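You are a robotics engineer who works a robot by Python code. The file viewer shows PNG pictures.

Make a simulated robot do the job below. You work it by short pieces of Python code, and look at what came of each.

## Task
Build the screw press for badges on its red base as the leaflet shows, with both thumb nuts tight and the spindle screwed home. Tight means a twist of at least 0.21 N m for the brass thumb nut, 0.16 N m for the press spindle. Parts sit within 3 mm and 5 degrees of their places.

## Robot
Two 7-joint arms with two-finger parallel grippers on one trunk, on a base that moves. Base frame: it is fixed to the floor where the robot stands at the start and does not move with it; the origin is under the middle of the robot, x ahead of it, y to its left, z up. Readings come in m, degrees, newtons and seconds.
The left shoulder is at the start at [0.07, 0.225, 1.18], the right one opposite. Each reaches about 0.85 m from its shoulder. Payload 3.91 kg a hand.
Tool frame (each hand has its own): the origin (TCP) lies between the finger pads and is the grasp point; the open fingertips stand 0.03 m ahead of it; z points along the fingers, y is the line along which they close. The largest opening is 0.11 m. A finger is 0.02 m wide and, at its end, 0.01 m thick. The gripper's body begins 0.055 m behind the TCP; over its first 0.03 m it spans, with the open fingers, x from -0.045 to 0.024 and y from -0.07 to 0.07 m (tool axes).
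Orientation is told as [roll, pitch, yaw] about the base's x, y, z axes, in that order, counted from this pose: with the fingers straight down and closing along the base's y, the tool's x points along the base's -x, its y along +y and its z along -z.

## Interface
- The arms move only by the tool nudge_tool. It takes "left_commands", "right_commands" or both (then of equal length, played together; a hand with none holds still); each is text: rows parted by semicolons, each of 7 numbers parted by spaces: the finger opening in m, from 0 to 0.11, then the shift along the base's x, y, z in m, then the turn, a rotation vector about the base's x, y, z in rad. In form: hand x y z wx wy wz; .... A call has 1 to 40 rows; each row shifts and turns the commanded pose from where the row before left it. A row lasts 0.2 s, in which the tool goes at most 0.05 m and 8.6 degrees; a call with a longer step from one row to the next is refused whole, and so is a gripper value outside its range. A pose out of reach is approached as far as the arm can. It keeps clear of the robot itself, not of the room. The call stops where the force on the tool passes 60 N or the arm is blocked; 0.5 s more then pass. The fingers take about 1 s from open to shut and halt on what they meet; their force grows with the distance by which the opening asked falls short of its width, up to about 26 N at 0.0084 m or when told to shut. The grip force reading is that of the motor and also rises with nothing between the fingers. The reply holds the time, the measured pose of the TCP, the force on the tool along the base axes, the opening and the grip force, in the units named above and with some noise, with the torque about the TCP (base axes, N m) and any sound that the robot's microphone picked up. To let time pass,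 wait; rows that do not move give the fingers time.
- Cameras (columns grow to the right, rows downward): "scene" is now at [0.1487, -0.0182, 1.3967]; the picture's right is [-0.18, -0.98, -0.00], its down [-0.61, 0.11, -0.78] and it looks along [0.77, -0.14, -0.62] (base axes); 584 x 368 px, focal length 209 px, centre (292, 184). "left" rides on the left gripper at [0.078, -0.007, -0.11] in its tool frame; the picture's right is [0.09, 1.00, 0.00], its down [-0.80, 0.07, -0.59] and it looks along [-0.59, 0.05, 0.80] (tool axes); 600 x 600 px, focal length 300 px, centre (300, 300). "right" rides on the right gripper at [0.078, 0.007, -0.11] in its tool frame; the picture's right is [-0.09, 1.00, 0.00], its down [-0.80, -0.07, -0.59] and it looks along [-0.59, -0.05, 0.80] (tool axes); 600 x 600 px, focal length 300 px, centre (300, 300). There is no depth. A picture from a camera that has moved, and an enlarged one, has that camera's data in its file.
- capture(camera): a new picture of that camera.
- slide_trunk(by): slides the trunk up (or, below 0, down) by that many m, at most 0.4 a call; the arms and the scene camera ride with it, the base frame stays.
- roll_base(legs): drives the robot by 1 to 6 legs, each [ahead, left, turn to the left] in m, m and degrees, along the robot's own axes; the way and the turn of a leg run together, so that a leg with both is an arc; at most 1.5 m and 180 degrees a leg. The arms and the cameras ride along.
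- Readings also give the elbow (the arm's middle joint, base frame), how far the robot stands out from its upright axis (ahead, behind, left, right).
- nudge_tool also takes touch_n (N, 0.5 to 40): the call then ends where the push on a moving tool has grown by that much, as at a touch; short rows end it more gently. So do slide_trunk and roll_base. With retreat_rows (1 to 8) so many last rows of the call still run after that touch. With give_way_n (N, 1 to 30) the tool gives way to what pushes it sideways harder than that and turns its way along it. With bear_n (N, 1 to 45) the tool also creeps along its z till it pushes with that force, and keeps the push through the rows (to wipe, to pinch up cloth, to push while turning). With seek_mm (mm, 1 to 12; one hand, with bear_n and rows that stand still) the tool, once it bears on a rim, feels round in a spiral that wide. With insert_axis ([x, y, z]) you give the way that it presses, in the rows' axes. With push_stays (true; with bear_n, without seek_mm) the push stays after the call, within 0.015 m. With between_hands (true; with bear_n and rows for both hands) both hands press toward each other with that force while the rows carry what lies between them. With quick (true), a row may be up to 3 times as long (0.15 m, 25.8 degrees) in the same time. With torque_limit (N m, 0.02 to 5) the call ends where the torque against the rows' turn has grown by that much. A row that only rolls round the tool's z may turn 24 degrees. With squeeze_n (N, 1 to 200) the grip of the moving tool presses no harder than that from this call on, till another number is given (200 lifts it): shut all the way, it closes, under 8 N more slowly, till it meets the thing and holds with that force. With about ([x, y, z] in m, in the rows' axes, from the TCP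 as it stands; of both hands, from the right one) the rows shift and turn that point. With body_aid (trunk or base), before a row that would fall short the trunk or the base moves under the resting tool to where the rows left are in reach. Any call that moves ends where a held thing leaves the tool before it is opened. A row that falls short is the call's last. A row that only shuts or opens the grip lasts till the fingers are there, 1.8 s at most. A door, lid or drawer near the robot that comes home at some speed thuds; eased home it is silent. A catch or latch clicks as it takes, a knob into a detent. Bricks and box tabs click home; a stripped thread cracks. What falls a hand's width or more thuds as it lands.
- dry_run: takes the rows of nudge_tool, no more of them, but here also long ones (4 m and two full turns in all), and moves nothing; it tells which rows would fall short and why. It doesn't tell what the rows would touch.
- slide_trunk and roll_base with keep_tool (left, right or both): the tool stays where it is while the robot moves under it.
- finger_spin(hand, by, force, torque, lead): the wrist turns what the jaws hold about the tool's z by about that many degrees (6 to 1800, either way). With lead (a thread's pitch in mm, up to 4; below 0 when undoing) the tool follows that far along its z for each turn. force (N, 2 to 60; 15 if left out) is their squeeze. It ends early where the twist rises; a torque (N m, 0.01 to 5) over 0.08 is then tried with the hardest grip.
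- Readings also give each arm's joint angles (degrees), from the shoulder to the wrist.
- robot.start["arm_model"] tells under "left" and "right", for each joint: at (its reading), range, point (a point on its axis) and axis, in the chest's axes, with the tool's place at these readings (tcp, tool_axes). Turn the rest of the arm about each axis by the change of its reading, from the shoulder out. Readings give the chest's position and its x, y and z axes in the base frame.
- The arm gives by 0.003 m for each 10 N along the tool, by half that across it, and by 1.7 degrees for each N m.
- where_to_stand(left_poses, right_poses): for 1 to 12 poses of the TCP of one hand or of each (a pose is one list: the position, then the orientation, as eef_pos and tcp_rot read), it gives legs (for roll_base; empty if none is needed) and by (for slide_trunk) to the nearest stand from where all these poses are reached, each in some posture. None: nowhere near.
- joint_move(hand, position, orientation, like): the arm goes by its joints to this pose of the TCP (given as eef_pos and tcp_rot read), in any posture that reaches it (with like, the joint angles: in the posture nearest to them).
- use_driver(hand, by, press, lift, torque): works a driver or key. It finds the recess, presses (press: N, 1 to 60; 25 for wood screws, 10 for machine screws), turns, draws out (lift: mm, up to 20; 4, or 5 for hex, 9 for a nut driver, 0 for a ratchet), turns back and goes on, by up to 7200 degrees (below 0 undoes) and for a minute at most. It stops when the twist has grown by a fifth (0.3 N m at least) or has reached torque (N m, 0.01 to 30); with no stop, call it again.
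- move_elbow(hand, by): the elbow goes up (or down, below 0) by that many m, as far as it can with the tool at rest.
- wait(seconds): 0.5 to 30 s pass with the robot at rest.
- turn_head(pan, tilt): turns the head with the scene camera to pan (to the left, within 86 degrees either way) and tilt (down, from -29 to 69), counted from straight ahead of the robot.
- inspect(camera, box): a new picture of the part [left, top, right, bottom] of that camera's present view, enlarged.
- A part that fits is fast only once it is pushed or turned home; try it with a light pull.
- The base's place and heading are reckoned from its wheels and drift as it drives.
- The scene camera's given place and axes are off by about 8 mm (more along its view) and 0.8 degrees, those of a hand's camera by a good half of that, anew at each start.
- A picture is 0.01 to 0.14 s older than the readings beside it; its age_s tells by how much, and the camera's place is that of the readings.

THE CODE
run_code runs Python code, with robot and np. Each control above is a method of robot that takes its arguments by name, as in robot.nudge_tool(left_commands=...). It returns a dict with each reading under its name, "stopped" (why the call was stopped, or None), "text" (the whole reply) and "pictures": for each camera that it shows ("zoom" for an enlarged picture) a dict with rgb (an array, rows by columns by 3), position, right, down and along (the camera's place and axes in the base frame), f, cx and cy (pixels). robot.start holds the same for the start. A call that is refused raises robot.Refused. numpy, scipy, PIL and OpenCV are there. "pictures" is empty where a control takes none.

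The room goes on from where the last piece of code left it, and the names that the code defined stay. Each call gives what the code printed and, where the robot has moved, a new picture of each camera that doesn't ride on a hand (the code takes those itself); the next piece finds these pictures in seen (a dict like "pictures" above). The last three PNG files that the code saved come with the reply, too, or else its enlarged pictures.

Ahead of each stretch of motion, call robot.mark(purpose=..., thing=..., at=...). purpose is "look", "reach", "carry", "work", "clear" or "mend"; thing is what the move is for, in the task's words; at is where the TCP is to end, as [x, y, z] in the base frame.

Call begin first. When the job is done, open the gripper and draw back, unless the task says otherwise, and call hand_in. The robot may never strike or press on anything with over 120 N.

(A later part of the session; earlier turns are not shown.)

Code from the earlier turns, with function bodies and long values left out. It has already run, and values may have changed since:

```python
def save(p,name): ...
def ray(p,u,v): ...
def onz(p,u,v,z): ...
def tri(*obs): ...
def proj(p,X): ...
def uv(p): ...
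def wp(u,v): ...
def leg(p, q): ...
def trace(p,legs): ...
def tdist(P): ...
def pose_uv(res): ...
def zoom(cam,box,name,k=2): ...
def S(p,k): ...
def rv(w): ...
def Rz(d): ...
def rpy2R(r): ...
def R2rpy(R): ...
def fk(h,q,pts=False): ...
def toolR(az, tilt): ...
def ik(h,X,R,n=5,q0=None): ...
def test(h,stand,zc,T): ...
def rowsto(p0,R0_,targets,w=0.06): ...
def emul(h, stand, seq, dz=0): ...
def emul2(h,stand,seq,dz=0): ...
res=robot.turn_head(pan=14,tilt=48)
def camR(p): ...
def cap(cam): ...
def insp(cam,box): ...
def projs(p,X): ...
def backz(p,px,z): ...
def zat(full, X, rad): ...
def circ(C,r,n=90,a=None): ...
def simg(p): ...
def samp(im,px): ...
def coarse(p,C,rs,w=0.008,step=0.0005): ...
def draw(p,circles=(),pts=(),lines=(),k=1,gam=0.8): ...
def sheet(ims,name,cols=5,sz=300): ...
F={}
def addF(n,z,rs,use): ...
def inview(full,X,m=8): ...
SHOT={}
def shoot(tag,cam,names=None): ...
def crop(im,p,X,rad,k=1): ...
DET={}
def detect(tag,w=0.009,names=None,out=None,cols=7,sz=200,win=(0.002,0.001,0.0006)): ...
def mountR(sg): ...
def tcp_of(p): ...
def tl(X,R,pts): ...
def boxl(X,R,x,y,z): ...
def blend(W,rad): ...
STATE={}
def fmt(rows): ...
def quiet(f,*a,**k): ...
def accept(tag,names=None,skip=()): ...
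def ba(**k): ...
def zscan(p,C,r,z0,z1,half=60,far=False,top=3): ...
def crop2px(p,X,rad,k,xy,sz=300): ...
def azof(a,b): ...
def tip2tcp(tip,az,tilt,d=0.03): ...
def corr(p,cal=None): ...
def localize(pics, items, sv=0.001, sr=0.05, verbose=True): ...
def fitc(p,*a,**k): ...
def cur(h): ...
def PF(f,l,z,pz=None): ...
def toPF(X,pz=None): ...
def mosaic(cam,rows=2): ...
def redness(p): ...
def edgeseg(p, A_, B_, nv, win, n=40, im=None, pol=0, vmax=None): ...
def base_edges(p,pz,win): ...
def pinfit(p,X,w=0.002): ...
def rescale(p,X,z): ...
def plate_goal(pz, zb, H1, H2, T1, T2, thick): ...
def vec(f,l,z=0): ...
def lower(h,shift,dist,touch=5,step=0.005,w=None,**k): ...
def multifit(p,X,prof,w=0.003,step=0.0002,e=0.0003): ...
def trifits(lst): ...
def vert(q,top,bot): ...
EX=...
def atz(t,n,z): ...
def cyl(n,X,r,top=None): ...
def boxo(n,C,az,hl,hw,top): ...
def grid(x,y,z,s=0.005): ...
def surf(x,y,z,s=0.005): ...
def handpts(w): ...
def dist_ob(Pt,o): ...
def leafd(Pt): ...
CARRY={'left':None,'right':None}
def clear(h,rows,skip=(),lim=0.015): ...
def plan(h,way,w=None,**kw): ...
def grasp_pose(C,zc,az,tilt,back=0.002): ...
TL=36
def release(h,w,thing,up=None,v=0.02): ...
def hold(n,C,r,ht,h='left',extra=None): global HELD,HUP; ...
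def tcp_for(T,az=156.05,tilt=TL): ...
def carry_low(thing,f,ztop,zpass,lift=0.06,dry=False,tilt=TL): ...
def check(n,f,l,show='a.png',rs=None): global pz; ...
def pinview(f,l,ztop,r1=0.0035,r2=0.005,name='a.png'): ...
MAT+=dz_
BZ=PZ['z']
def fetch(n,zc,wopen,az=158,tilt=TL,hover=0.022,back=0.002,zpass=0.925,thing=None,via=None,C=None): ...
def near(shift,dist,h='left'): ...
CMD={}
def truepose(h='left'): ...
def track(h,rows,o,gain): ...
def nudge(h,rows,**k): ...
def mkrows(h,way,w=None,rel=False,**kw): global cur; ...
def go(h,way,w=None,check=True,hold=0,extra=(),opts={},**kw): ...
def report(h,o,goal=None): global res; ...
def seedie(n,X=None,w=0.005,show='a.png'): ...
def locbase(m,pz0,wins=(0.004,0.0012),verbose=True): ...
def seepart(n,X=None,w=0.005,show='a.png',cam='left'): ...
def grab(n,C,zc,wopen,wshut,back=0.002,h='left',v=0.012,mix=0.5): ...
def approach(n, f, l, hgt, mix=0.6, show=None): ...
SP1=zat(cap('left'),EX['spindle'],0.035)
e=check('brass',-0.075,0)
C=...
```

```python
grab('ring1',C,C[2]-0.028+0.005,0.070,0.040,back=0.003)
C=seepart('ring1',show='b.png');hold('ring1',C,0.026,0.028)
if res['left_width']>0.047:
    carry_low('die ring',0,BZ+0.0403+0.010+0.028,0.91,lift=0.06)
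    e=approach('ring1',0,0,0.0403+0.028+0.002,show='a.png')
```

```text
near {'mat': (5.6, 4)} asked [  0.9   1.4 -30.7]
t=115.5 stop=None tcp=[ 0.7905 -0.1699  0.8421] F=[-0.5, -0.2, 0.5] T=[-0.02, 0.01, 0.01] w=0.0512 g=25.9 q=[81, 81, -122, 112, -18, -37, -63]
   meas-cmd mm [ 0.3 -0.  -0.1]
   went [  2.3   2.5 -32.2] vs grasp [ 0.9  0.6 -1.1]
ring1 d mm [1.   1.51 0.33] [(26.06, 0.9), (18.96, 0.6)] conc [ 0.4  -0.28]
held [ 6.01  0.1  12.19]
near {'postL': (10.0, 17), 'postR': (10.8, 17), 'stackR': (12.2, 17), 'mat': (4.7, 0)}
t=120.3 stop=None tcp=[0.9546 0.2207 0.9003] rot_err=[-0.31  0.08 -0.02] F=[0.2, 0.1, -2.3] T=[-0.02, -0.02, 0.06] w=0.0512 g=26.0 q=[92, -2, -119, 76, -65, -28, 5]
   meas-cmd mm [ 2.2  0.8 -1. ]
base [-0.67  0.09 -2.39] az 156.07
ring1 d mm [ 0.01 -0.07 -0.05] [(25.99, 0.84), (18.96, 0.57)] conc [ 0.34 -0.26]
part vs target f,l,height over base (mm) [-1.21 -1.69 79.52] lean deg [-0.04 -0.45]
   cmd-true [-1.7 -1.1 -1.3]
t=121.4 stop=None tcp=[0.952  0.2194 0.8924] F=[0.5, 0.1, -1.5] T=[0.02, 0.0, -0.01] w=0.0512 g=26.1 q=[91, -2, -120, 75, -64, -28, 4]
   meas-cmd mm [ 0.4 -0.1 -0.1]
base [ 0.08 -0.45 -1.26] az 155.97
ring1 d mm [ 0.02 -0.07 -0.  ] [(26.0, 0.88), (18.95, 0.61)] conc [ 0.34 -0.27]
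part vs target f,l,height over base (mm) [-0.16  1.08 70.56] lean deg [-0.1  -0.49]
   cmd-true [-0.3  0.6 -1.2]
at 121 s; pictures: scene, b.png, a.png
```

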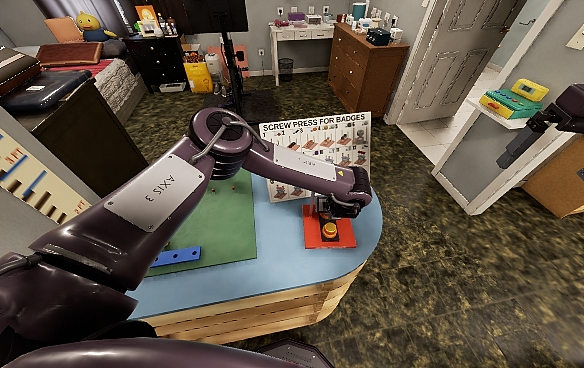

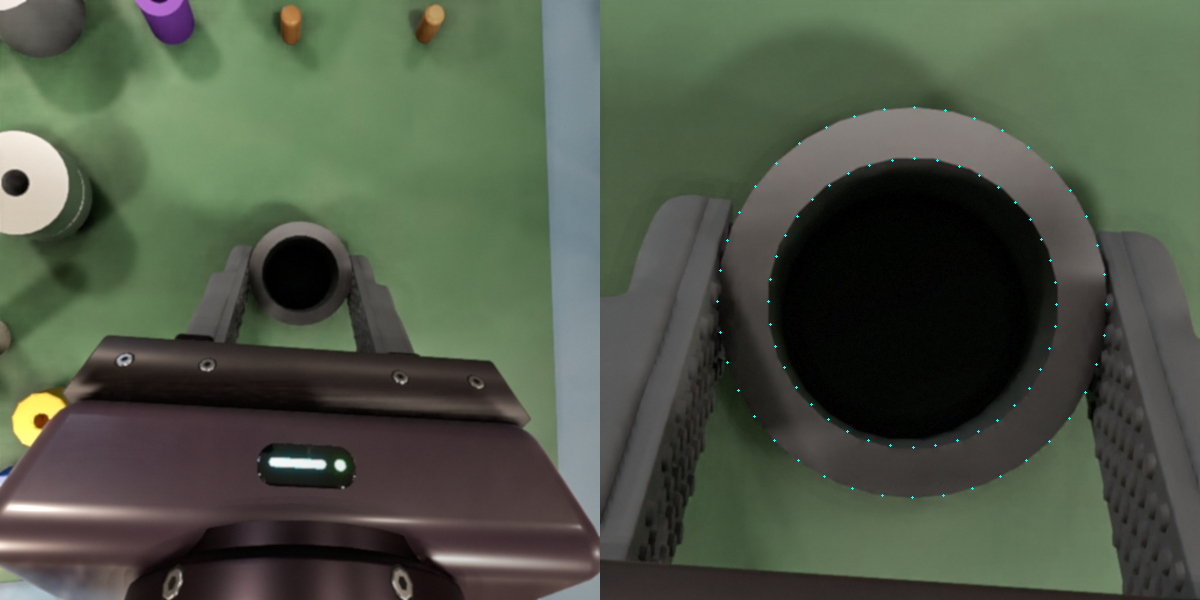

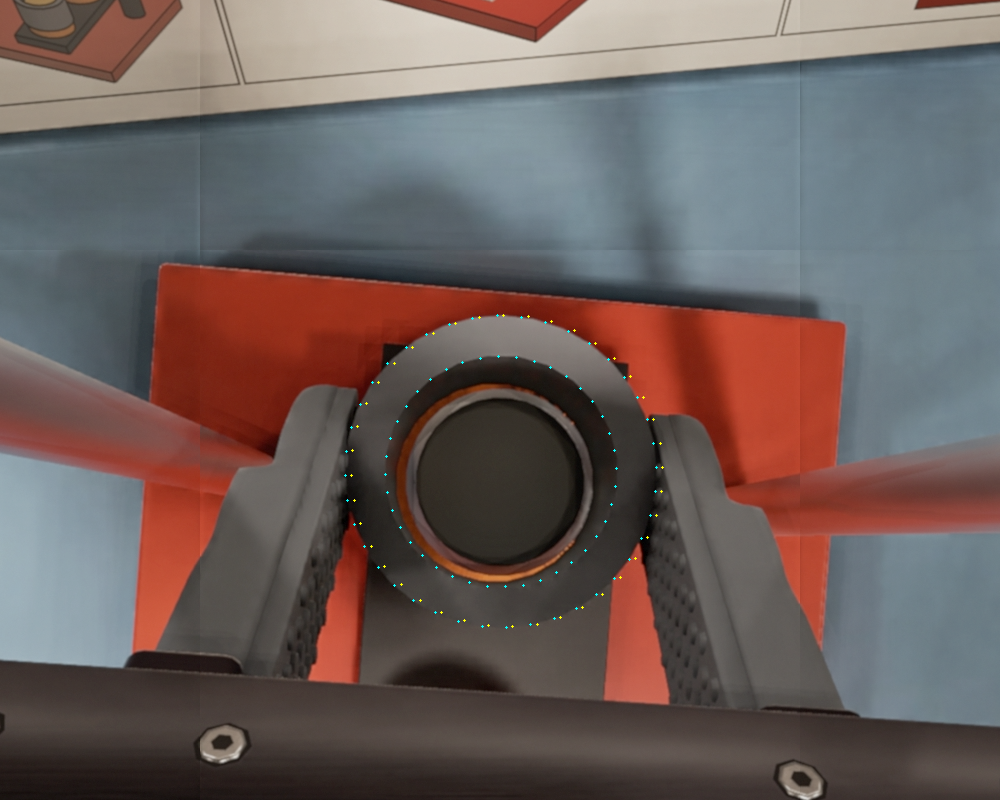

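```python
def levelw(h='left',k=0.8):
    up=cur(h)[1]@HUP;return np.cross(up,[0,0,1.])*k
def lower(h,shift,dist,touch=5,step=0.005,w=None,rot=(0,0,0),**k):
    w=STATE[h][2] if w is None else w;n=max(1,int(np.ceil(dist/step)))
    rows=([[w,*shift,*rot]] if np.linalg.norm(shift)+np.linalg.norm(rot)>1e-5 else [])+[[w,0,0,-dist/n,0,0,0]]*n
    X0=cur(h)[0];o=nudge(h,rows,touch_n=touch,**k);print('   moved mm',np.round((cur(h)[0]-X0)*1000,1));return o
lower('left',vec(0.0003-e[0],0.0002-e[1])*0.8,e[2]-0.048+0.002,touch=7,rot=levelw())
e=check('ring1',0,0)
```

```text
t=122.8 stop=None tcp=[0.9514 0.2196 0.869 ] F=[1.0, 0.9, 3.6] T=[0.03, -0.03, -0.01] w=0.0512 g=25.7 q=[88, -2, -121, 73, -61, -29, 3]
   meas-cmd mm [-0.3 -0.4  0.2]
   moved mm [ -0.6   0.2 -23.4]
base [-0.04 -0.4  -2.2 ] az 156.1
ring1 d mm [ 0.04 -0.04  0.13] [(26.02, 0.93), (19.0, 0.81)] conc [ 0.28 -0.09]
part vs target f,l,height over base (mm) [ 0.55  1.03 48.18] lean deg [-0.08  0.01]
at 123 s; pictures: scene, a.png
```

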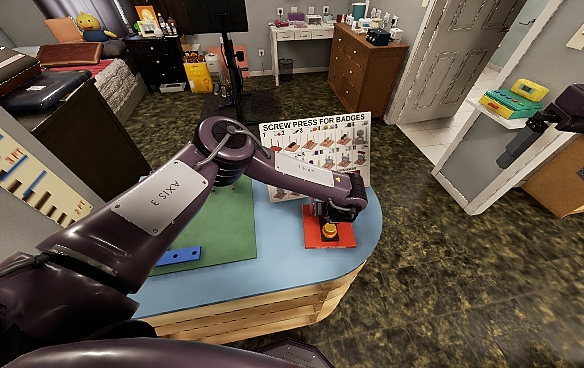

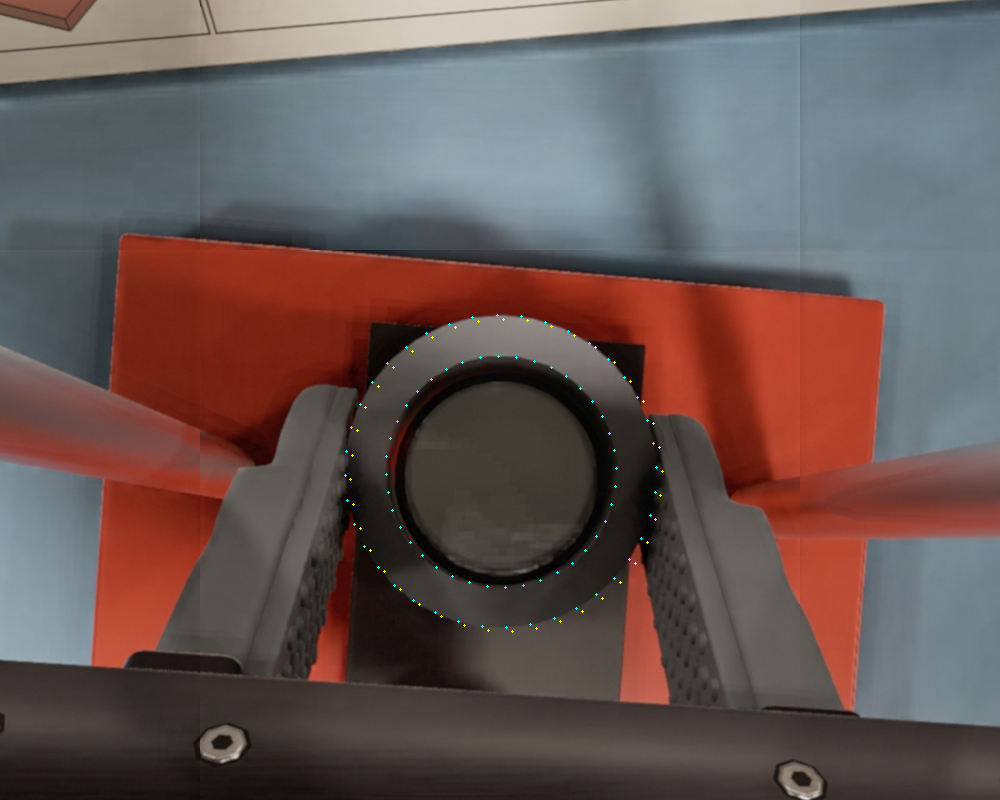

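```python
def release(h,w,thing,up=None,v=0.02,pre=None):
    X,R=cur(h);rows=([] if pre is None else [[STATE[h][2],*pre,0,0,0],[STATE[h][2],0,0,0,0,0,0]])+[[w,0,0,0,0,0,0]]
    if up is not None:
        up=np.array(up,float);n=max(2,int(np.ceil(np.linalg.norm(up)/v))+1);pr=np.ones(n);pr[0]=0.4;pr/=pr.sum();rows+=[[w,*(up*k),0,0,0] for k in pr]
    robot.mark(purpose='clear',thing=thing,at=(X+(0 if up is None else up)).tolist());CARRY[h]=None;return nudge(h,rows)
cyl('stackR',PF(0,0,BZ+0.048),0.026)
release('left',0.062,'die ring',vec(-0.014,0,0.032),pre=vec(-0.0004,-0.0008,0.0009))
if fetch('ring2',MAT+0.005,0.068,az=168,thing='die ring',hover=0.030,back=0.003,zpass=0.94):
    C=seepart('ring2')
    d=shoot('L20','left',['bt1','bt2','nut2','purple','ram'])
```

```text
t=124.9 stop=None tcp=[0.9655 0.214  0.9012] F=[0.4, 0.0, 0.5] T=[0.01, 0.0, 0.0] w=0.0625 g=0.1 q=[91, -1, -118, 78, -66, -30, 7]
   meas-cmd mm [ 0.2 -0.7 -0.4]
near {'ring2': (10.2, 19), 'postL': (10.0, 0), 'postR': (13.4, 0), 'stackR': (13.4, 0)}
t=130.0 stop=None tcp=[ 0.6023 -0.2629  0.8726] rot_err=[ 0.14 -0.08 -0.23] F=[0.1, -0.1, 0.5] T=[-0.03, -0.01, -0.03] w=0.0669 g=0.0 q=[90, 75, -124, 77, -25, -12, -60]
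   meas-cmd mm [-0.7 -0.  -0.3]
ring2 d mm [1.12 0.72 1.6 ] [(26.23, 1.0), (19.51, 1.0)] conc [ 0.01 -0.01]
at 130 s; pictures: scene, a.png
```

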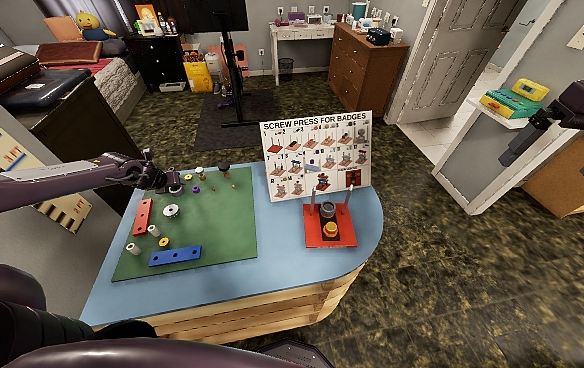

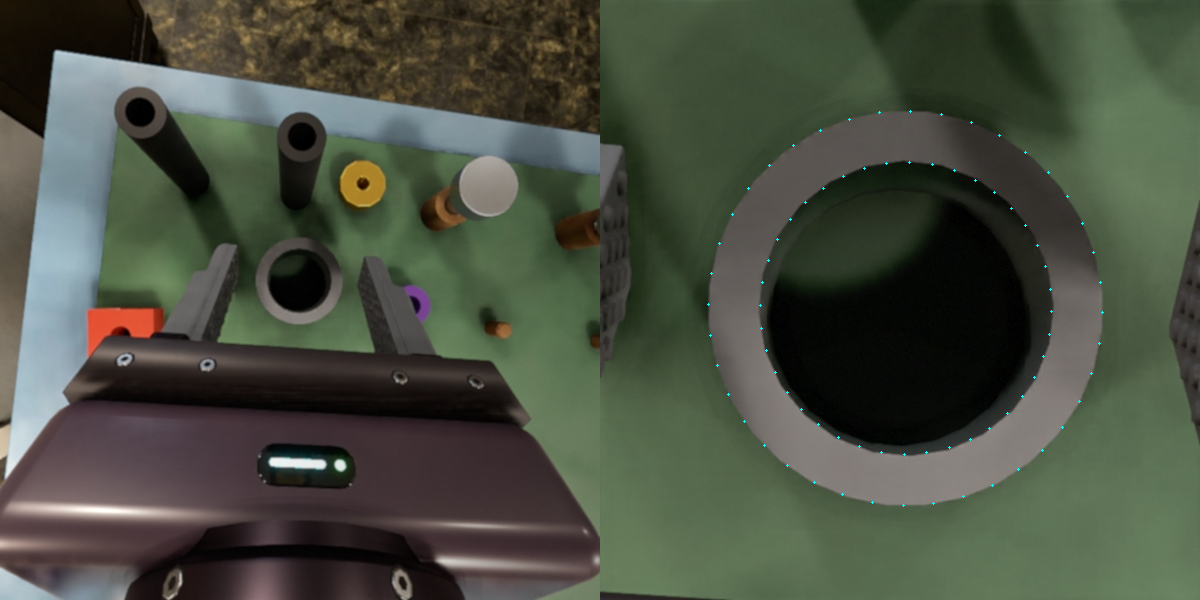

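```python
off=C-F['ring2']['X']
for p in SHOT['L20'].values(): p['fix']=np.r_[-off,0,0,0]
detect('L20',w=0.006,names=['bt1','bt2','nut2','ram'],out='c.png',sz=300)
q=S(corr(SHOT['S4']['bt1']),2)
for n,px in(('bt1',(600,402)),('bt2',(377,428))):
    o=DET['L20',n][0];x,er=tri((corr(o['p']),*o['px']),(q,*px));print(n,x,er,F[n]['X'],o['r']*(o['q']['position'][2]-x[2])/(o['q']['position'][2]-o['C'][2]))
    F[n]['X']=x;cyl(n,x,0.011)
grab('ring2',C,C[2]-0.028+0.005,0.068,0.040,back=0.003)
C=seepart('ring2',show='b.png');hold('ring2',C,0.026,0.028)
if res['left_width']>0.047:
    carry_low('die ring',-0.075,BZ+0.0403+0.010+0.028,0.915,lift=0.07)
    e=approach('ring2',-0.075,0,0.0403+0.028+0.002,show='a.png',mix=0.4)
```

```text
L20 bt1 d=[2.2 0.6] r=11.08 fr=0.96 | d=[2.2 0.7] r=6.45 fr=1.00
L20 bt2 d=[-0.1 -0.2] r=11.10 fr=0.98 | d=[-0.2 -0.3] r=6.44 fr=1.00
L20 nut2 d=[-0.2 -0.2] r=14.61 fr=0.88 | d=[-0.3 -0.1] r=4.30 fr=1.00
L20 ram d=[-0.2 -0. ] r=15.76 fr=1.00
bt1 [ 0.5308 -0.253   0.8818] [9.35817986854679e-05, 9.358179868530004e-05] [ 0.528  -0.2536  0.8806] 0.010987942730717721
bt2 [ 0.5126 -0.3209  0.8816] [1.3003494705300693e-05, 1.3003494705236481e-05] [ 0.5121 -0.3211  0.8806] 0.011012196517299316
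near {} asked [  1.5   0.7 -28.4]
t=132.1 stop=None tcp=[ 0.6017 -0.2613  0.8441] F=[-0.2, -0.6, -0.3] T=[0.01, 0.03, 0.02] w=0.051 g=26.1 q=[85, 72, -125, 74, -21, -11, -58]
   meas-cmd mm [-2.3  0.7 -0.3]
   went [ -0.6   1.6 -28.5] vs grasp [-2.5  0.9 -0.2]
ring2 d mm [0.18 1.39 1.94] [(26.33, 0.96), (19.59, 1.0)] conc [-0.08  0.  ]
held [ 4.    0.08 11.92]
near {'stackF': (11.0, 21), 'mat': (5.8, 0)}
t=137.6 stop=None tcp=[1.0177 0.191  0.903 ] rot_err=[-0.01 -0.24 -0.08] F=[-0.1, -0.2, -2.7] T=[-0.02, -0.01, 0.02] w=0.051 g=25.8 q=[94, -5, -120, 88, -72, -29, 20]
   meas-cmd mm [-1.4  0.8  0.6]
base [-0.5  -0.45 -0.55] az 156.28
ring2 d mm [ 0.03 -0.03  0.04] [(26.01, 0.87), (18.81, 0.58)] conc [ 0.54 -0.27]
part vs target f,l,height over base (mm) [ 2.06  0.55 79.43] lean deg [ 0.23 -0.11]
   cmd-true [ 2.1 -0.6 -1.1]
t=138.6 stop=None tcp=[1.0199 0.1921 0.8952] F=[-0.2, -0.4, -2.6] T=[0.02, -0.04, -0.03] w=0.051 g=25.3 q=[93, -5, -120, 86, -71, -29, 20]
   meas-cmd mm [-0.5  2.   1.7]
base [-0.56  0.15  0.46] az 156.29
ring2 d mm [ 0.   -0.03 -0.05] [(25.99, 0.88), (19.36, 1.0)] conc [-0.13  0.03]
part vs target f,l,height over base (mm) [ 0.58 -1.84 70.52] lean deg [ 0.23 -0.13]
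   cmd-true [ 1.  -2.3 -1.2]
at 139 s; pictures: scene, c.png, b.png, a.png
```

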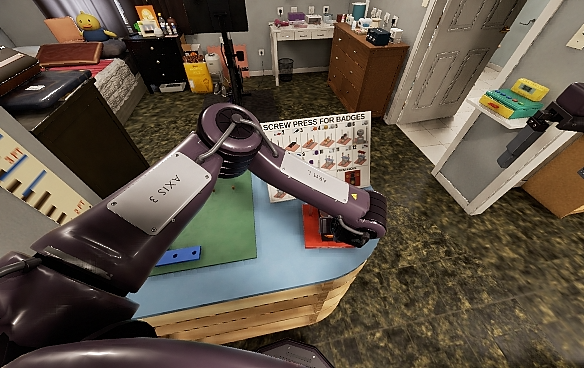

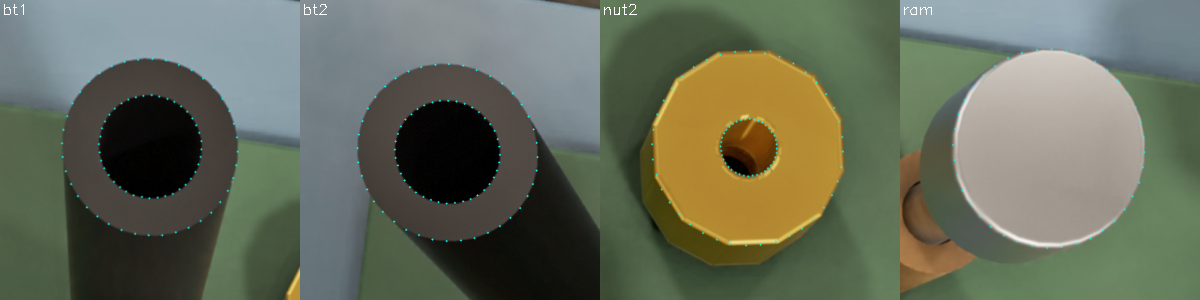

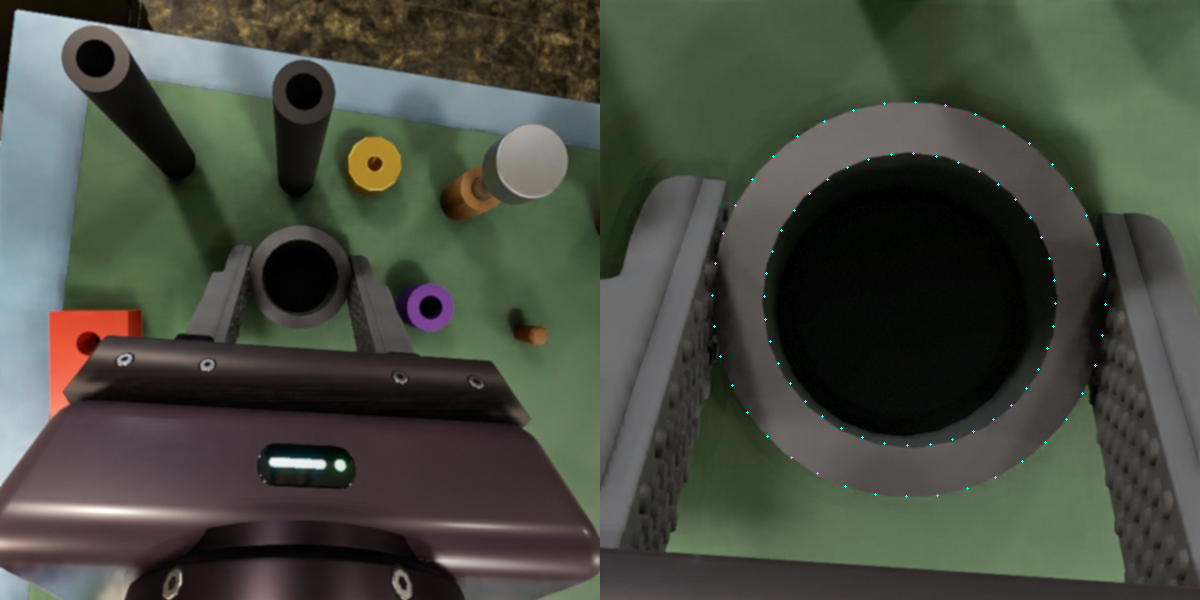

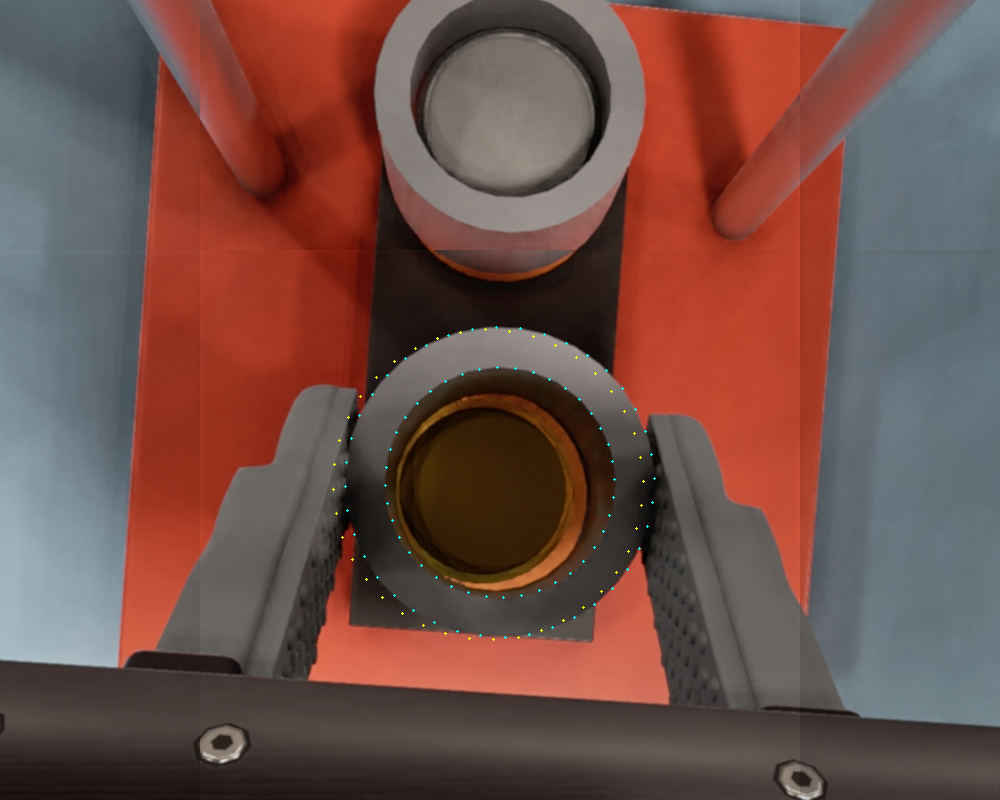

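```python
HIST=[]
_check=check
def check(n,f,l,show='a.png',**k):
    e=_check(n,f,l,show);X,R=cur('left');T=truepose()[0];HIST.append((res['time_s'],np.array(res['left_eef_pos']),X,T,CMD['left'][0].copy(),np.array(res['chest position']),np.array(res['chest axes'])))
    print('   eef-true',np.round((res['left_eef_pos']-T)*1000,1),'cam-true',np.round((X-T)*1000,1),'true',T);return e
e=check('ring2',-0.075,0,None);sh=vec(0.0002-e[0],0.0001-e[1])*0.85;print('ask',sh*1000)
lower('left',sh,e[2]-0.048+0.002,touch=7,rot=levelw())
e=check('ring2',-0.075,0)
```

```text
base [-0.58  0.13  0.45] az 156.28
ring2 d mm [-0.   -0.03 -0.05] [(25.99, 0.88), (19.36, 1.0)] conc [-0.14  0.02]
part vs target f,l,height over base (mm) [ 0.6  -1.84 70.52] lean deg [ 0.23 -0.13]
   eef-true [ 1.5 -0.2 -0.7] cam-true [ 0.5 -0.4  0.5] true [1.0194 0.1924 0.8947]
ask [-0.3558 -1.6428  0.    ]
t=140.6 stop=stopped in row 6 (left hand): the force on the tool changed  tcp=[1.019  0.1909 0.8716] F=[-0.5, -1.2, 0.3] T=[0.03, -0.04, -0.03] w=0.051 g=25.9 q=[90, -6, -122, 84, -69, -31, 19]
   meas-cmd mm [-0.3  0.8  0. ]
   moved mm [ -0.9  -1.1 -23.6]
base [-0.09  0.02 -0.45] az 156.2
ring2 d mm [ 0.02 -0.03  0.21] [(26.04, 0.84), (18.9, 0.78)] conc [ 0.47 -0.09]
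part vs target f,l,height over base (mm) [ 0.47 -0.41 48.14] lean deg [-0.11 -0.26]
   eef-true [ 1.4  0.  -0.6] cam-true [ 0.1 -0.1 -0.4] true [1.0189 0.191  0.872 ]
at 141 s; pictures: scene, a.png
```

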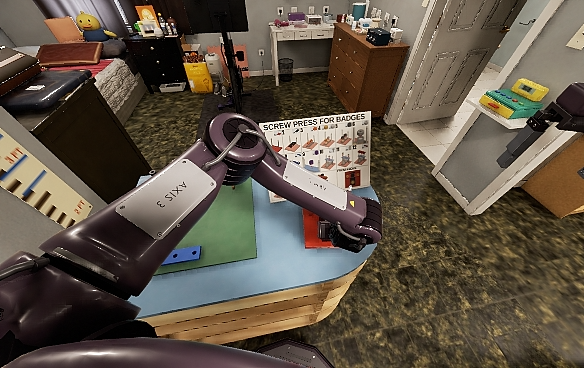

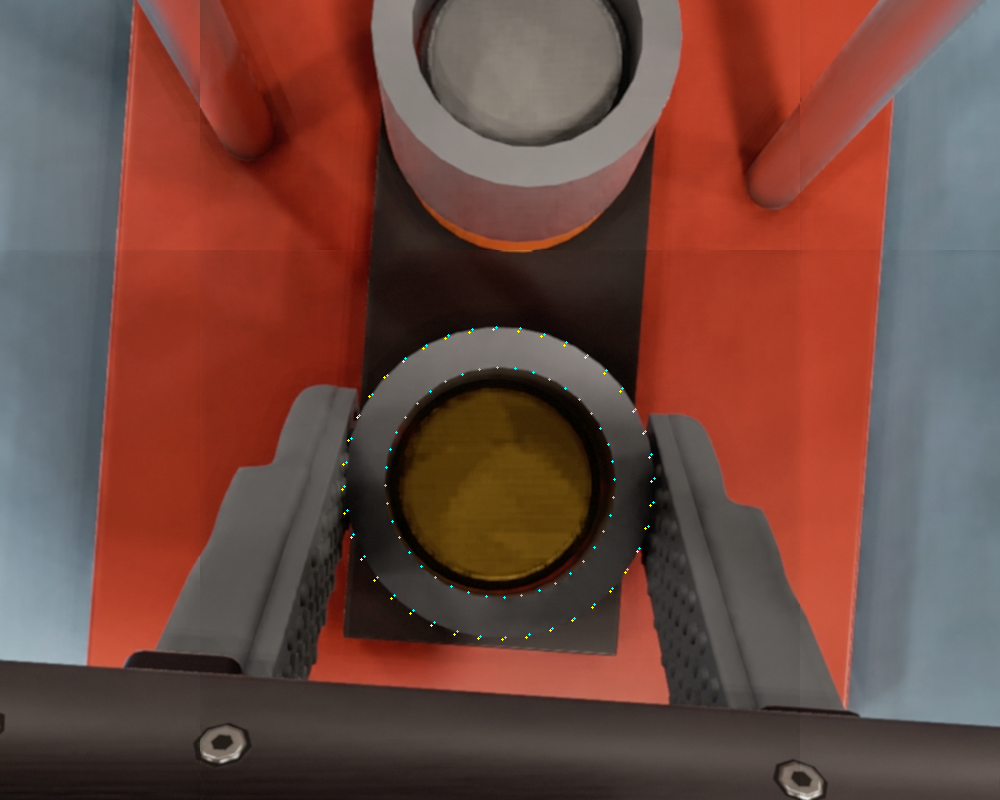

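```python
cyl('stackF',PF(-0.075,0,BZ+0.048),0.026)
release('left',0.064,'die ring',vec(-0.004,0,0.034))
if fetch('upper',MAT+0.0098,0.068,az=162,thing='upper die',hover=0.026,back=0.001,via=[(*PF(-0.10,0.06,0.935),156.05,TL,0.068)]):
    C=seepart('upper')
    d=shoot('L21','left',['red1','red2','red3','purple','w1'])
```

```text
t=142.3 stop=None tcp=[1.0228 0.1889 0.9055] F=[0.3, 0.4, 0.5] T=[0.01, 0.02, -0.02] w=0.0641 g=0.2 q=[94, -5, -119, 88, -73, -30, 21]
   meas-cmd mm [-0.2  0.3 -0.1]
near {'upper': (13.9, 17), 'stackF': (12.2, 0)}
t=147.0 stop=None tcp=[ 0.7041 -0.2902  0.8747] rot_err=[-0.21 -0.03  0.15] F=[-0.3, 1.1, -1.2] T=[0.0, -0.03, 0.01] w=0.0674 g=0.0 q=[91, 95, -124, 100, -23, -19, -73]
   meas-cmd mm [ 0.3 -1.9  1. ]
upper d mm [0.46 0.36 1.32] [(25.18, 1.0), (6.7, 0.98)] conc [ 0.02 -0.04]
at 147 s; pictures: scene, a.png
```

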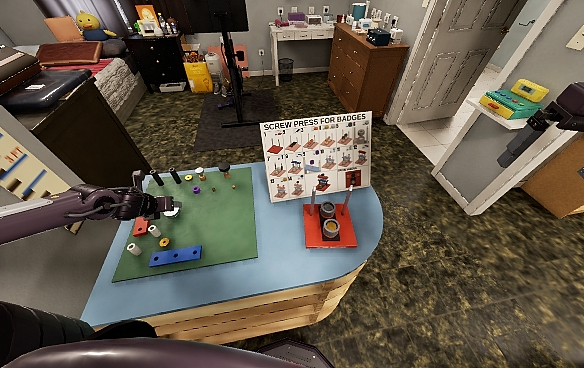

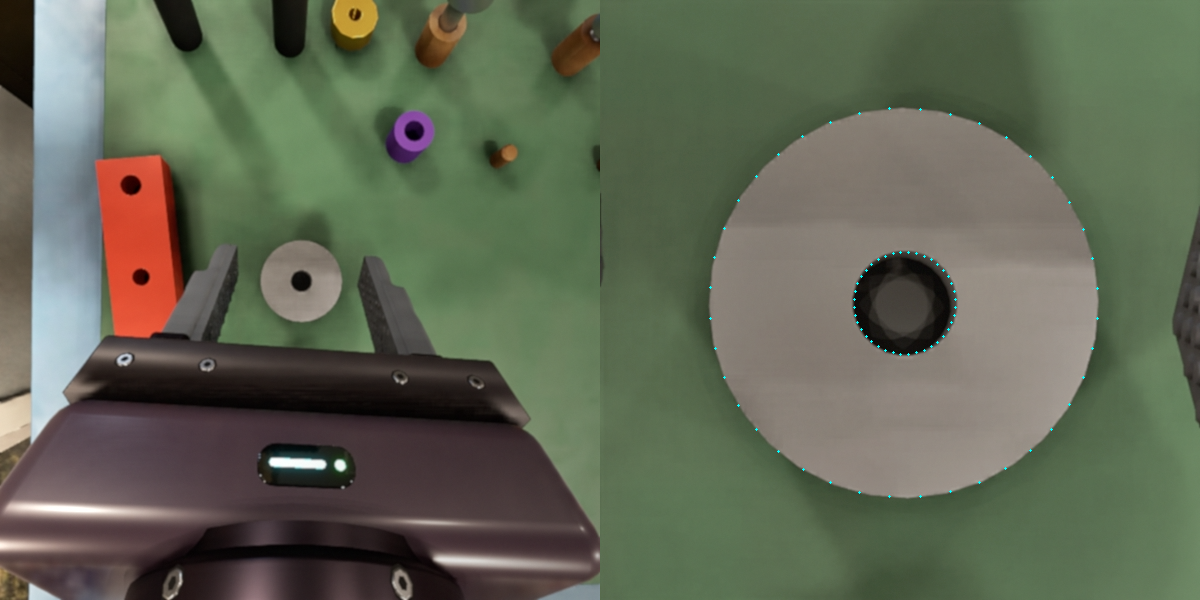

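```python
off=C-F['upper']['X']
for p in SHOT['L21'].values(): p['fix']=np.r_[-off,0,0,0]
detect('L21',w=0.004,names=['red2','red3','purple'])
zs=zat(cap('scene'),PF(-0.03,0,BZ+0.04),0.06);save(zs,'c.png')
for f_ in(0,-0.075):
    o=fitc(zs,PF(f_,0,BZ+0.048),0.026);print('ring by scene',toPF(o['C'])*1000,o['r'],o['fr'])
F['upper']['rs']=[0.02505,0.0066]
grab('upper',C,C[2]-0.025+0.0098,0.068,0.038,back=0.001)
C=seepart('upper',show='b.png');hold('upper',C,0.025,0.025)
if res['left_width']>0.045:
    carry_low('upper die',0,BZ+0.048+0.010+0.025,0.918,lift=0.06)
    e=approach('upper',0.0002,0.0003,0.048+0.025+0.002,show='a.png',mix=0.4)
```

```text
L21 red2 d=[-1.7 -0.2] r=5.43 fr=1.00
L21 red3 d=[-1.3 -0.4] r=6.43 fr=1.00
L21 purple d=[-0.1  0.4] r=13.08 fr=1.00 | d=[-0.1  0.4] r=6.70 fr=1.00
ring by scene [  1.0069   0.0623 864.8   ] 0.02594359989146664 0.9777777777777777
ring by scene [-74.6882  -0.6638 864.8   ] 0.02601544979496135 0.9777777777777777
near {} asked [  0.3   1.4 -25.4]
t=149.1 stop=None tcp=[ 0.704  -0.2888  0.8493] F=[0.2, -0.6, -0.5] T=[-0.03, -0.03, -0.02] w=0.0494 g=25.9 q=[88, 91, -127, 97, -17, -19, -71]
   meas-cmd mm [-0.2 -1.5  0.8]
   went [ -0.1   1.3 -25.4] vs grasp [-0.3 -1.   0.3]
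upper d mm [ 0.05 -0.58  1.73] [(25.32, 0.96), (6.74, 0.97)] conc [ 0.01 -0.02]
held [-1.    0.07 18.33]
near {'postL': (9.4, 21), 'postR': (13.3, 21), 'stackR': (10.7, 21), 'mat': (5.9, 0)}
t=154.6 stop=None tcp=[0.9502 0.2182 0.9153] rot_err=[ 0.21 -0.3   0.2 ] F=[-0.8, -0.9, -1.2] T=[0.0, -0.05, -0.02] w=0.0494 g=26.0 q=[96, -1, -120, 79, -65, -24, 7]
   meas-cmd mm [-0.1 -2.4  0.1]
base [-0.13 -0.49 -1.09] az 156.08
upper d mm [ 0.06 -0.02 -0.04] [(25.04, 0.93), (6.66, 0.94)] conc [-0.02 -0.  ]
part vs target f,l,height over base (mm) [-1.1   2.49 84.09] lean deg [-0.1   0.43]
   eef-true [ 1.   0.5 -1.2] cam-true [ 0.3  0.4 -1.1] true [0.9499 0.2178 0.9164]
   cmd-true [ 0.4  2.8 -1.2]
t=155.5 stop=None tcp=[0.9498 0.2202 0.9061] F=[0.2, -0.2, -0.5] T=[-0.02, 0.01, 0.02] w=0.0494 g=26.1 q=[95, -2, -121, 77, -64, -25, 7]
   meas-cmd mm [-0.3 -1.6 -0.2]
base [-0.47  0.16 -0.97] az 156.02
upper d mm [ 0.05 -0.05 -0.  ] [(25.05, 0.9), (6.27, 1.0)] conc [-0.28  0.42]
part vs target f,l,height over base (mm) [ 0.46  0.28 74.79] lean deg [-0.11  0.28]
   eef-true [ 0.1  1.2 -1.7] cam-true [ 0.4 -0.3 -1. ] true [0.9494 0.2206 0.907 ]
   cmd-true [ 0.7  1.3 -0.7]
at 156 s; pictures: scene, c.png, b.png, a.png
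```

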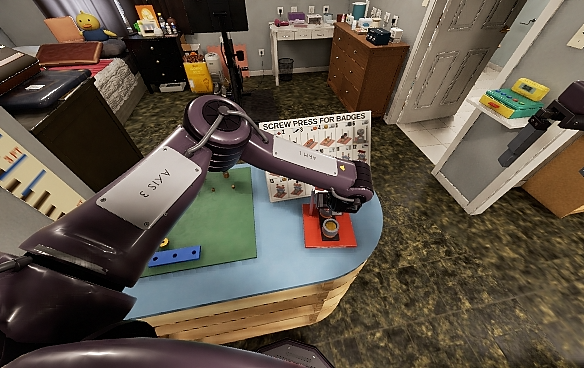

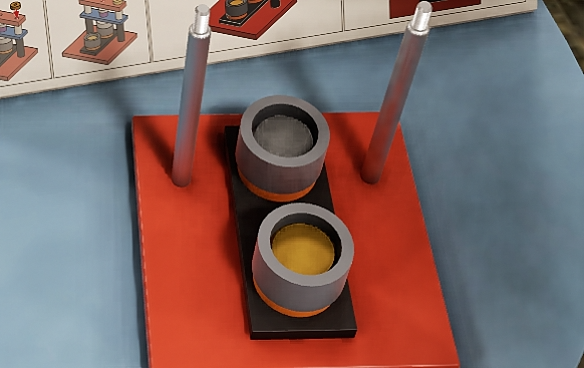

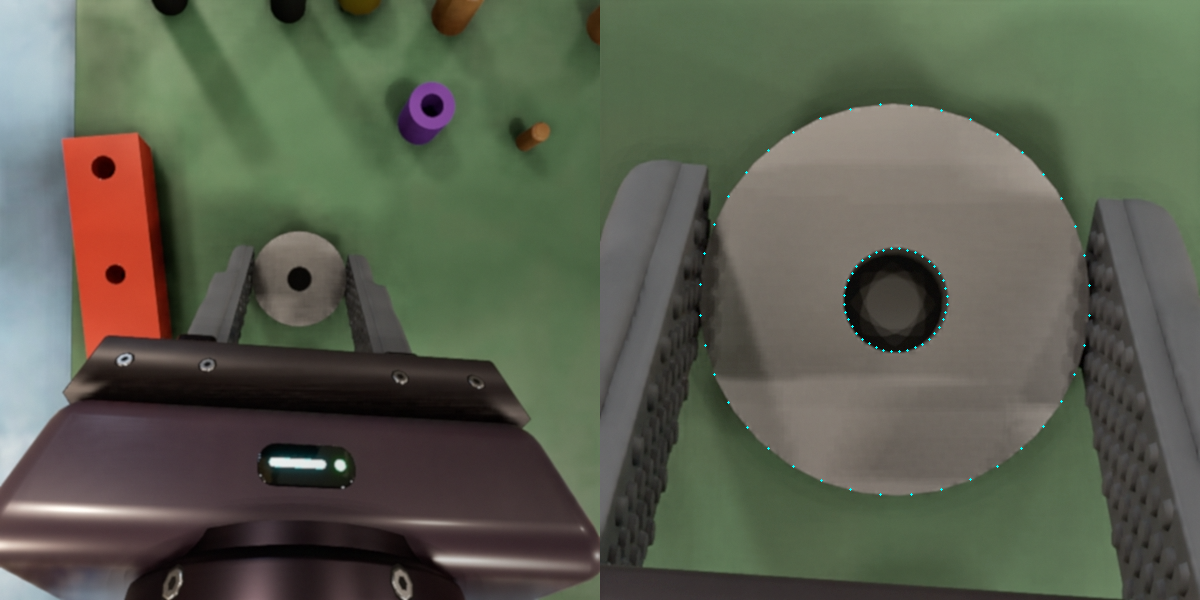

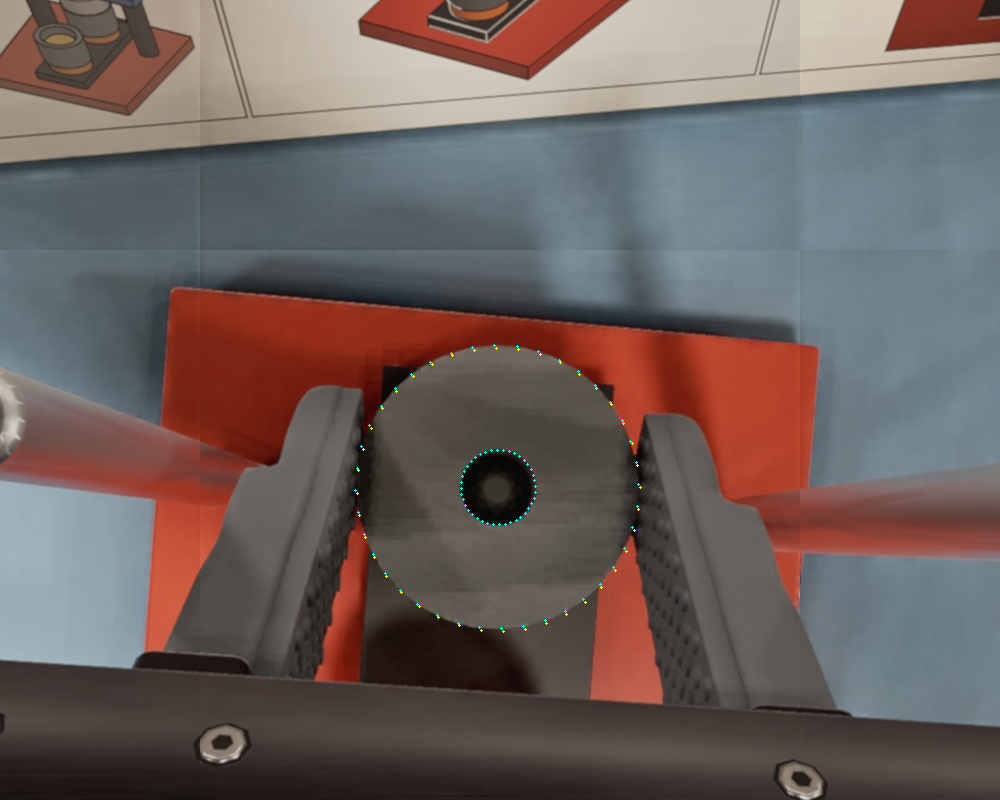

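```python
lower('left',vec(0.0001,-0.0003),e[2]-0.066+0.002,touch=6,rot=levelw())
e=check('upper',0,0)
```

```text
t=157.1 stop=stopped in row 4 (left hand): the force on the tool changed  tcp=[0.949  0.2228 0.898 ] F=[0.1, -1.1, 0.3] T=[-0.04, 0.08, -0.03] w=0.0494 g=26.1 q=[94, -2, -122, 76, -63, -25, 6]
   meas-cmd mm [-0.7  1.5  0. ]
   moved mm [-0.8  2.6 -8.1]
base [ 1.69 -0.94 -0.33] az 156.05
upper d mm [ 0.05 -0.07  0.01] [(25.05, 0.92), (6.28, 1.0)] conc [-0.28  0.4 ]
part vs target f,l,height over base (mm) [ 0.27 -0.32 66.07] lean deg [-0.11  0.3 ]
   eef-true [-0.7  0.3 -1.9] cam-true [-1.2  1.5 -0.3] true [0.9501 0.2212 0.8983]
at 157 s; pictures: scene, a.png
```

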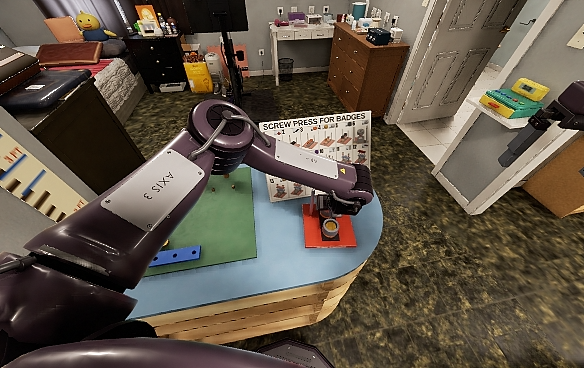

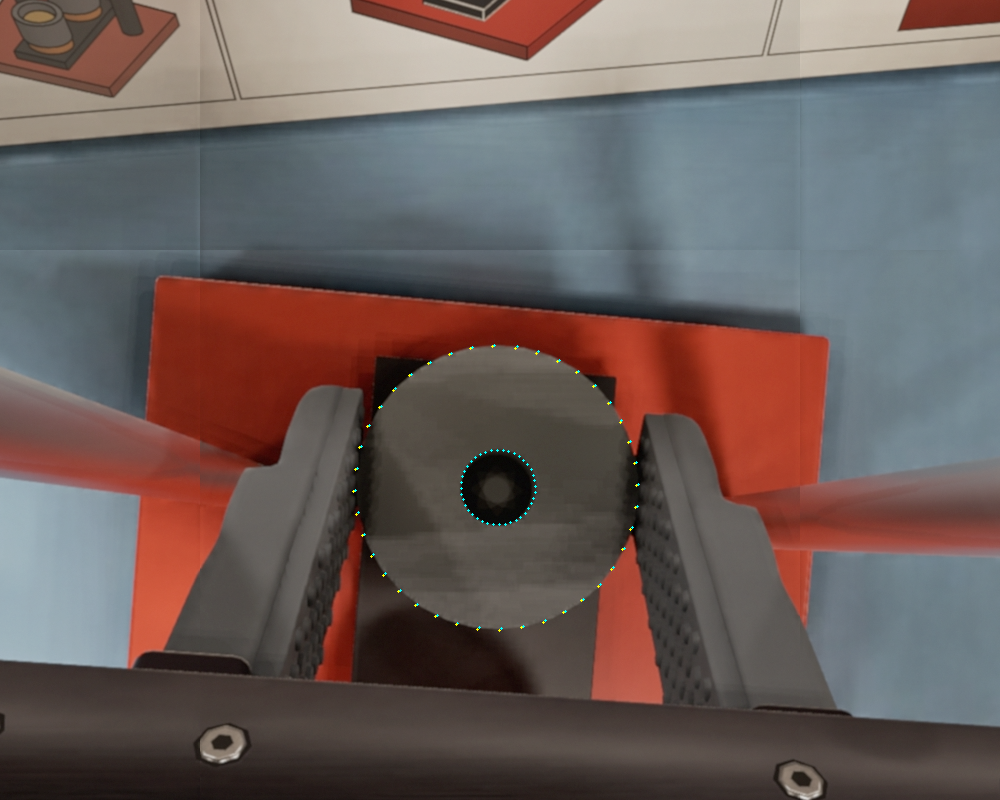

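```python
cyl('stackRu',PF(0,0,BZ+0.066),0.0255)
for n in('red1','red2','red3'): F[n]['X']+=[-0.0015,-0.0003,0]
release('left',0.062,'upper die',vec(-0.014,0,0.028))
for n in('bt1','bt2','w1','w2'): F[n]['rs']=[0.011,0.0064]
if fetch('bt1',0.8817-0.026,0.044,az=168,thing='black tube',hover=0.036,back=0.003,zpass=0.955):
    C=seepart('bt1')
```

```text
t=158.8 stop=None tcp=[0.9633 0.2166 0.9252] F=[-0.9, -0.8, 0.3] T=[-0.01, 0.0, -0.01] w=0.0626 g=0.0 q=[96, -2, -119, 81, -68, -25, 10]
   meas-cmd mm [ 0.7  0.8 -0.7]
near {'bt1': (13.8, 20), 'postL': (10.5, 0), 'postR': (11.5, 0)}
t=164.5 stop=None tcp=[ 0.5429 -0.2532  0.9211] rot_err=[ 0.24 -0.14 -0.04] F=[0.1, 0.1, 0.2] T=[-0.02, -0.02, 0.01] w=0.0443 g=0.1 q=[94, 68, -122, 64, -32, -3, -62]
   meas-cmd mm [ 0.6  2.2 -1.4]
bt1 d mm [0.79 0.67 0.32] [(11.02, 1.0), (6.44, 1.0)] conc [ 0.05 -0.03]
at 164 s; pictures: scene, a.png
```

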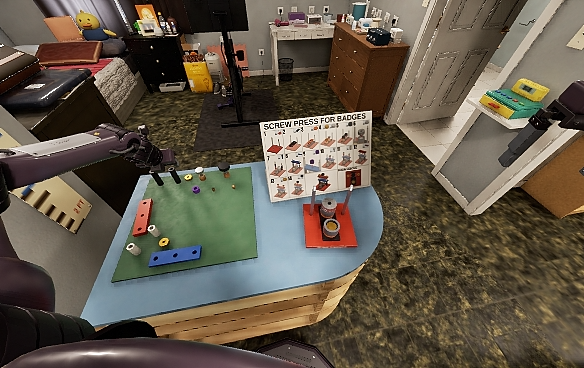

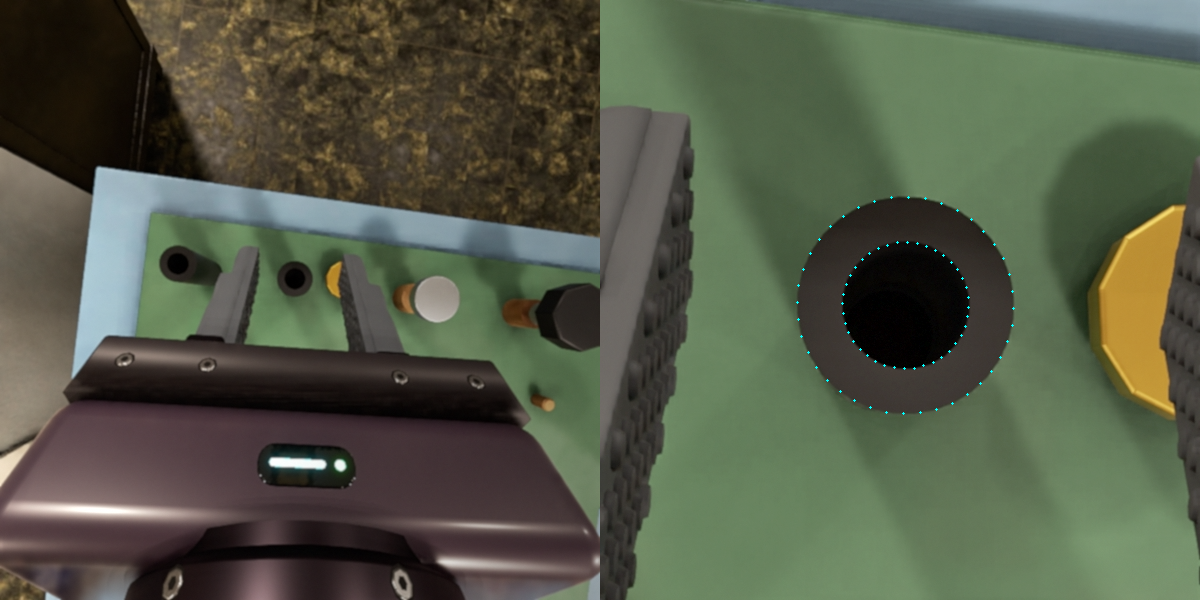

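```python
def grab2(n,C,dzc,wopen,wshut,back=0.003,h='left',v=0.014,mix=0.5,see=None):
    see=see or (lambda:seepart(n,show=None))
    az,tilt,_=STATE[h];G=grasp_pose(C,C[2]-dzc,az,tilt,back);X,R=cur(h);G=G-mix*(CMD[h][0]-X)*np.array([1,1,0.5]);dz=X[2]-G[2]
    rows,g=mkrows(h,[(*(G+[0,0,dz*0.6]),az,tilt,wopen),(*G,az,tilt,wopen)],v=v,rad=0.005,rel=True)
    for r_ in rows: r_[4:]=[0,0,0]
    print('near',{k:(float(a),b) for k,(a,b) in clear(h,rows,lim=0.006).items()});nudge(h,rows)
    C=see();X,R=cur(h);d=grasp_pose(C,C[2]-dzc,az,tilt,back)-X;print('   left over',np.round(d*1000,1))
    pre=[[wopen,*(d*0.8),0,0,0]] if np.linalg.norm(d)>0.0012 else []
    return nudge(h,pre+[[wshut,0,0,0,0,0,0],[wshut,0,0,0,0,0,0]])
grab2('bt1',C,0.026,0.044,0.010)
C=seepart('bt1');hold('bt1',C,0.011,0.075)
PT=0.157
def carry_high(thing,l,ztop,f=0,lift=0.09,az=156.05,tilt=TL,zvia=None,dry=False,azvia=None):
    X,R=cur('left');a0,t0,w=STATE['left'];g=tcp_for(PF(f,l,ztop),az,tilt);v1=tcp_for(PF(f-0.045,0.17,zvia or ztop+0.012),az,tilt)
    way=[(*(X+[0,0,lift]),a0,t0),(*v1,az if azvia is None else azvia,tilt),(*(g+[0,0,0.016]),az,tilt),(*g,az,tilt)];kw=dict(w=w,v=0.035,rad=[0.045,0.06,0.012])
    rows,_=mkrows('left',way,**kw);nr=clear('left',rows);print(len(rows),'near',{k:(float(a),b) for k,(a,b) in nr.items()})
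    if dry or any(a<3 and b>1 for k,(a,b) in nr.items()): print('NOT MOVED',robot.dry_run(left_commands=fmt(rows))['text']);return False
    robot.mark(purpose='carry',thing=thing,at=g.tolist());go('left',way,**kw);return True
carry_high('black tube',-0.058,BZ+PT+0.010+0.075,dry=True)
```

```text
near {}
t=165.7 stop=None tcp=[ 0.5425 -0.2548  0.8886] F=[0.0, 0.4, 0.4] T=[-0.02, -0.01, -0.03] w=0.0443 g=0.0 q=[88, 66, -122, 60, -27, -2, -60]
   meas-cmd mm [-0.2  0.9  0.6]
bt1 d mm [0.58 1.19 1.67] [(11.12, 1.0), (6.54, 0.99)] conc [ 0.   -0.01]
   left over [ 0.4  0.5 -0.4]
t=166.7 stop=None tcp=[ 0.5437 -0.2554  0.8867] F=[-0.1, 0.2, 1.0] T=[-0.01, -0.02, 0.0] w=0.0211 g=25.9 q=[88, 66, -122, 61, -27, -2, -60]
   meas-cmd mm [ 0.8  0.2 -1.1]
bt1 d mm [2.04 0.05 0.02] [(11.0, 0.84), (6.47, 1.0)] conc [-0. -0.]
held [ 6.11  0.05 10.54]
26 near {'postR': (9.5, 25), 'mat': (3.7, 0)}
NOT MOVED every row is in reach
at 167 s; pictures: scene, a.png
```

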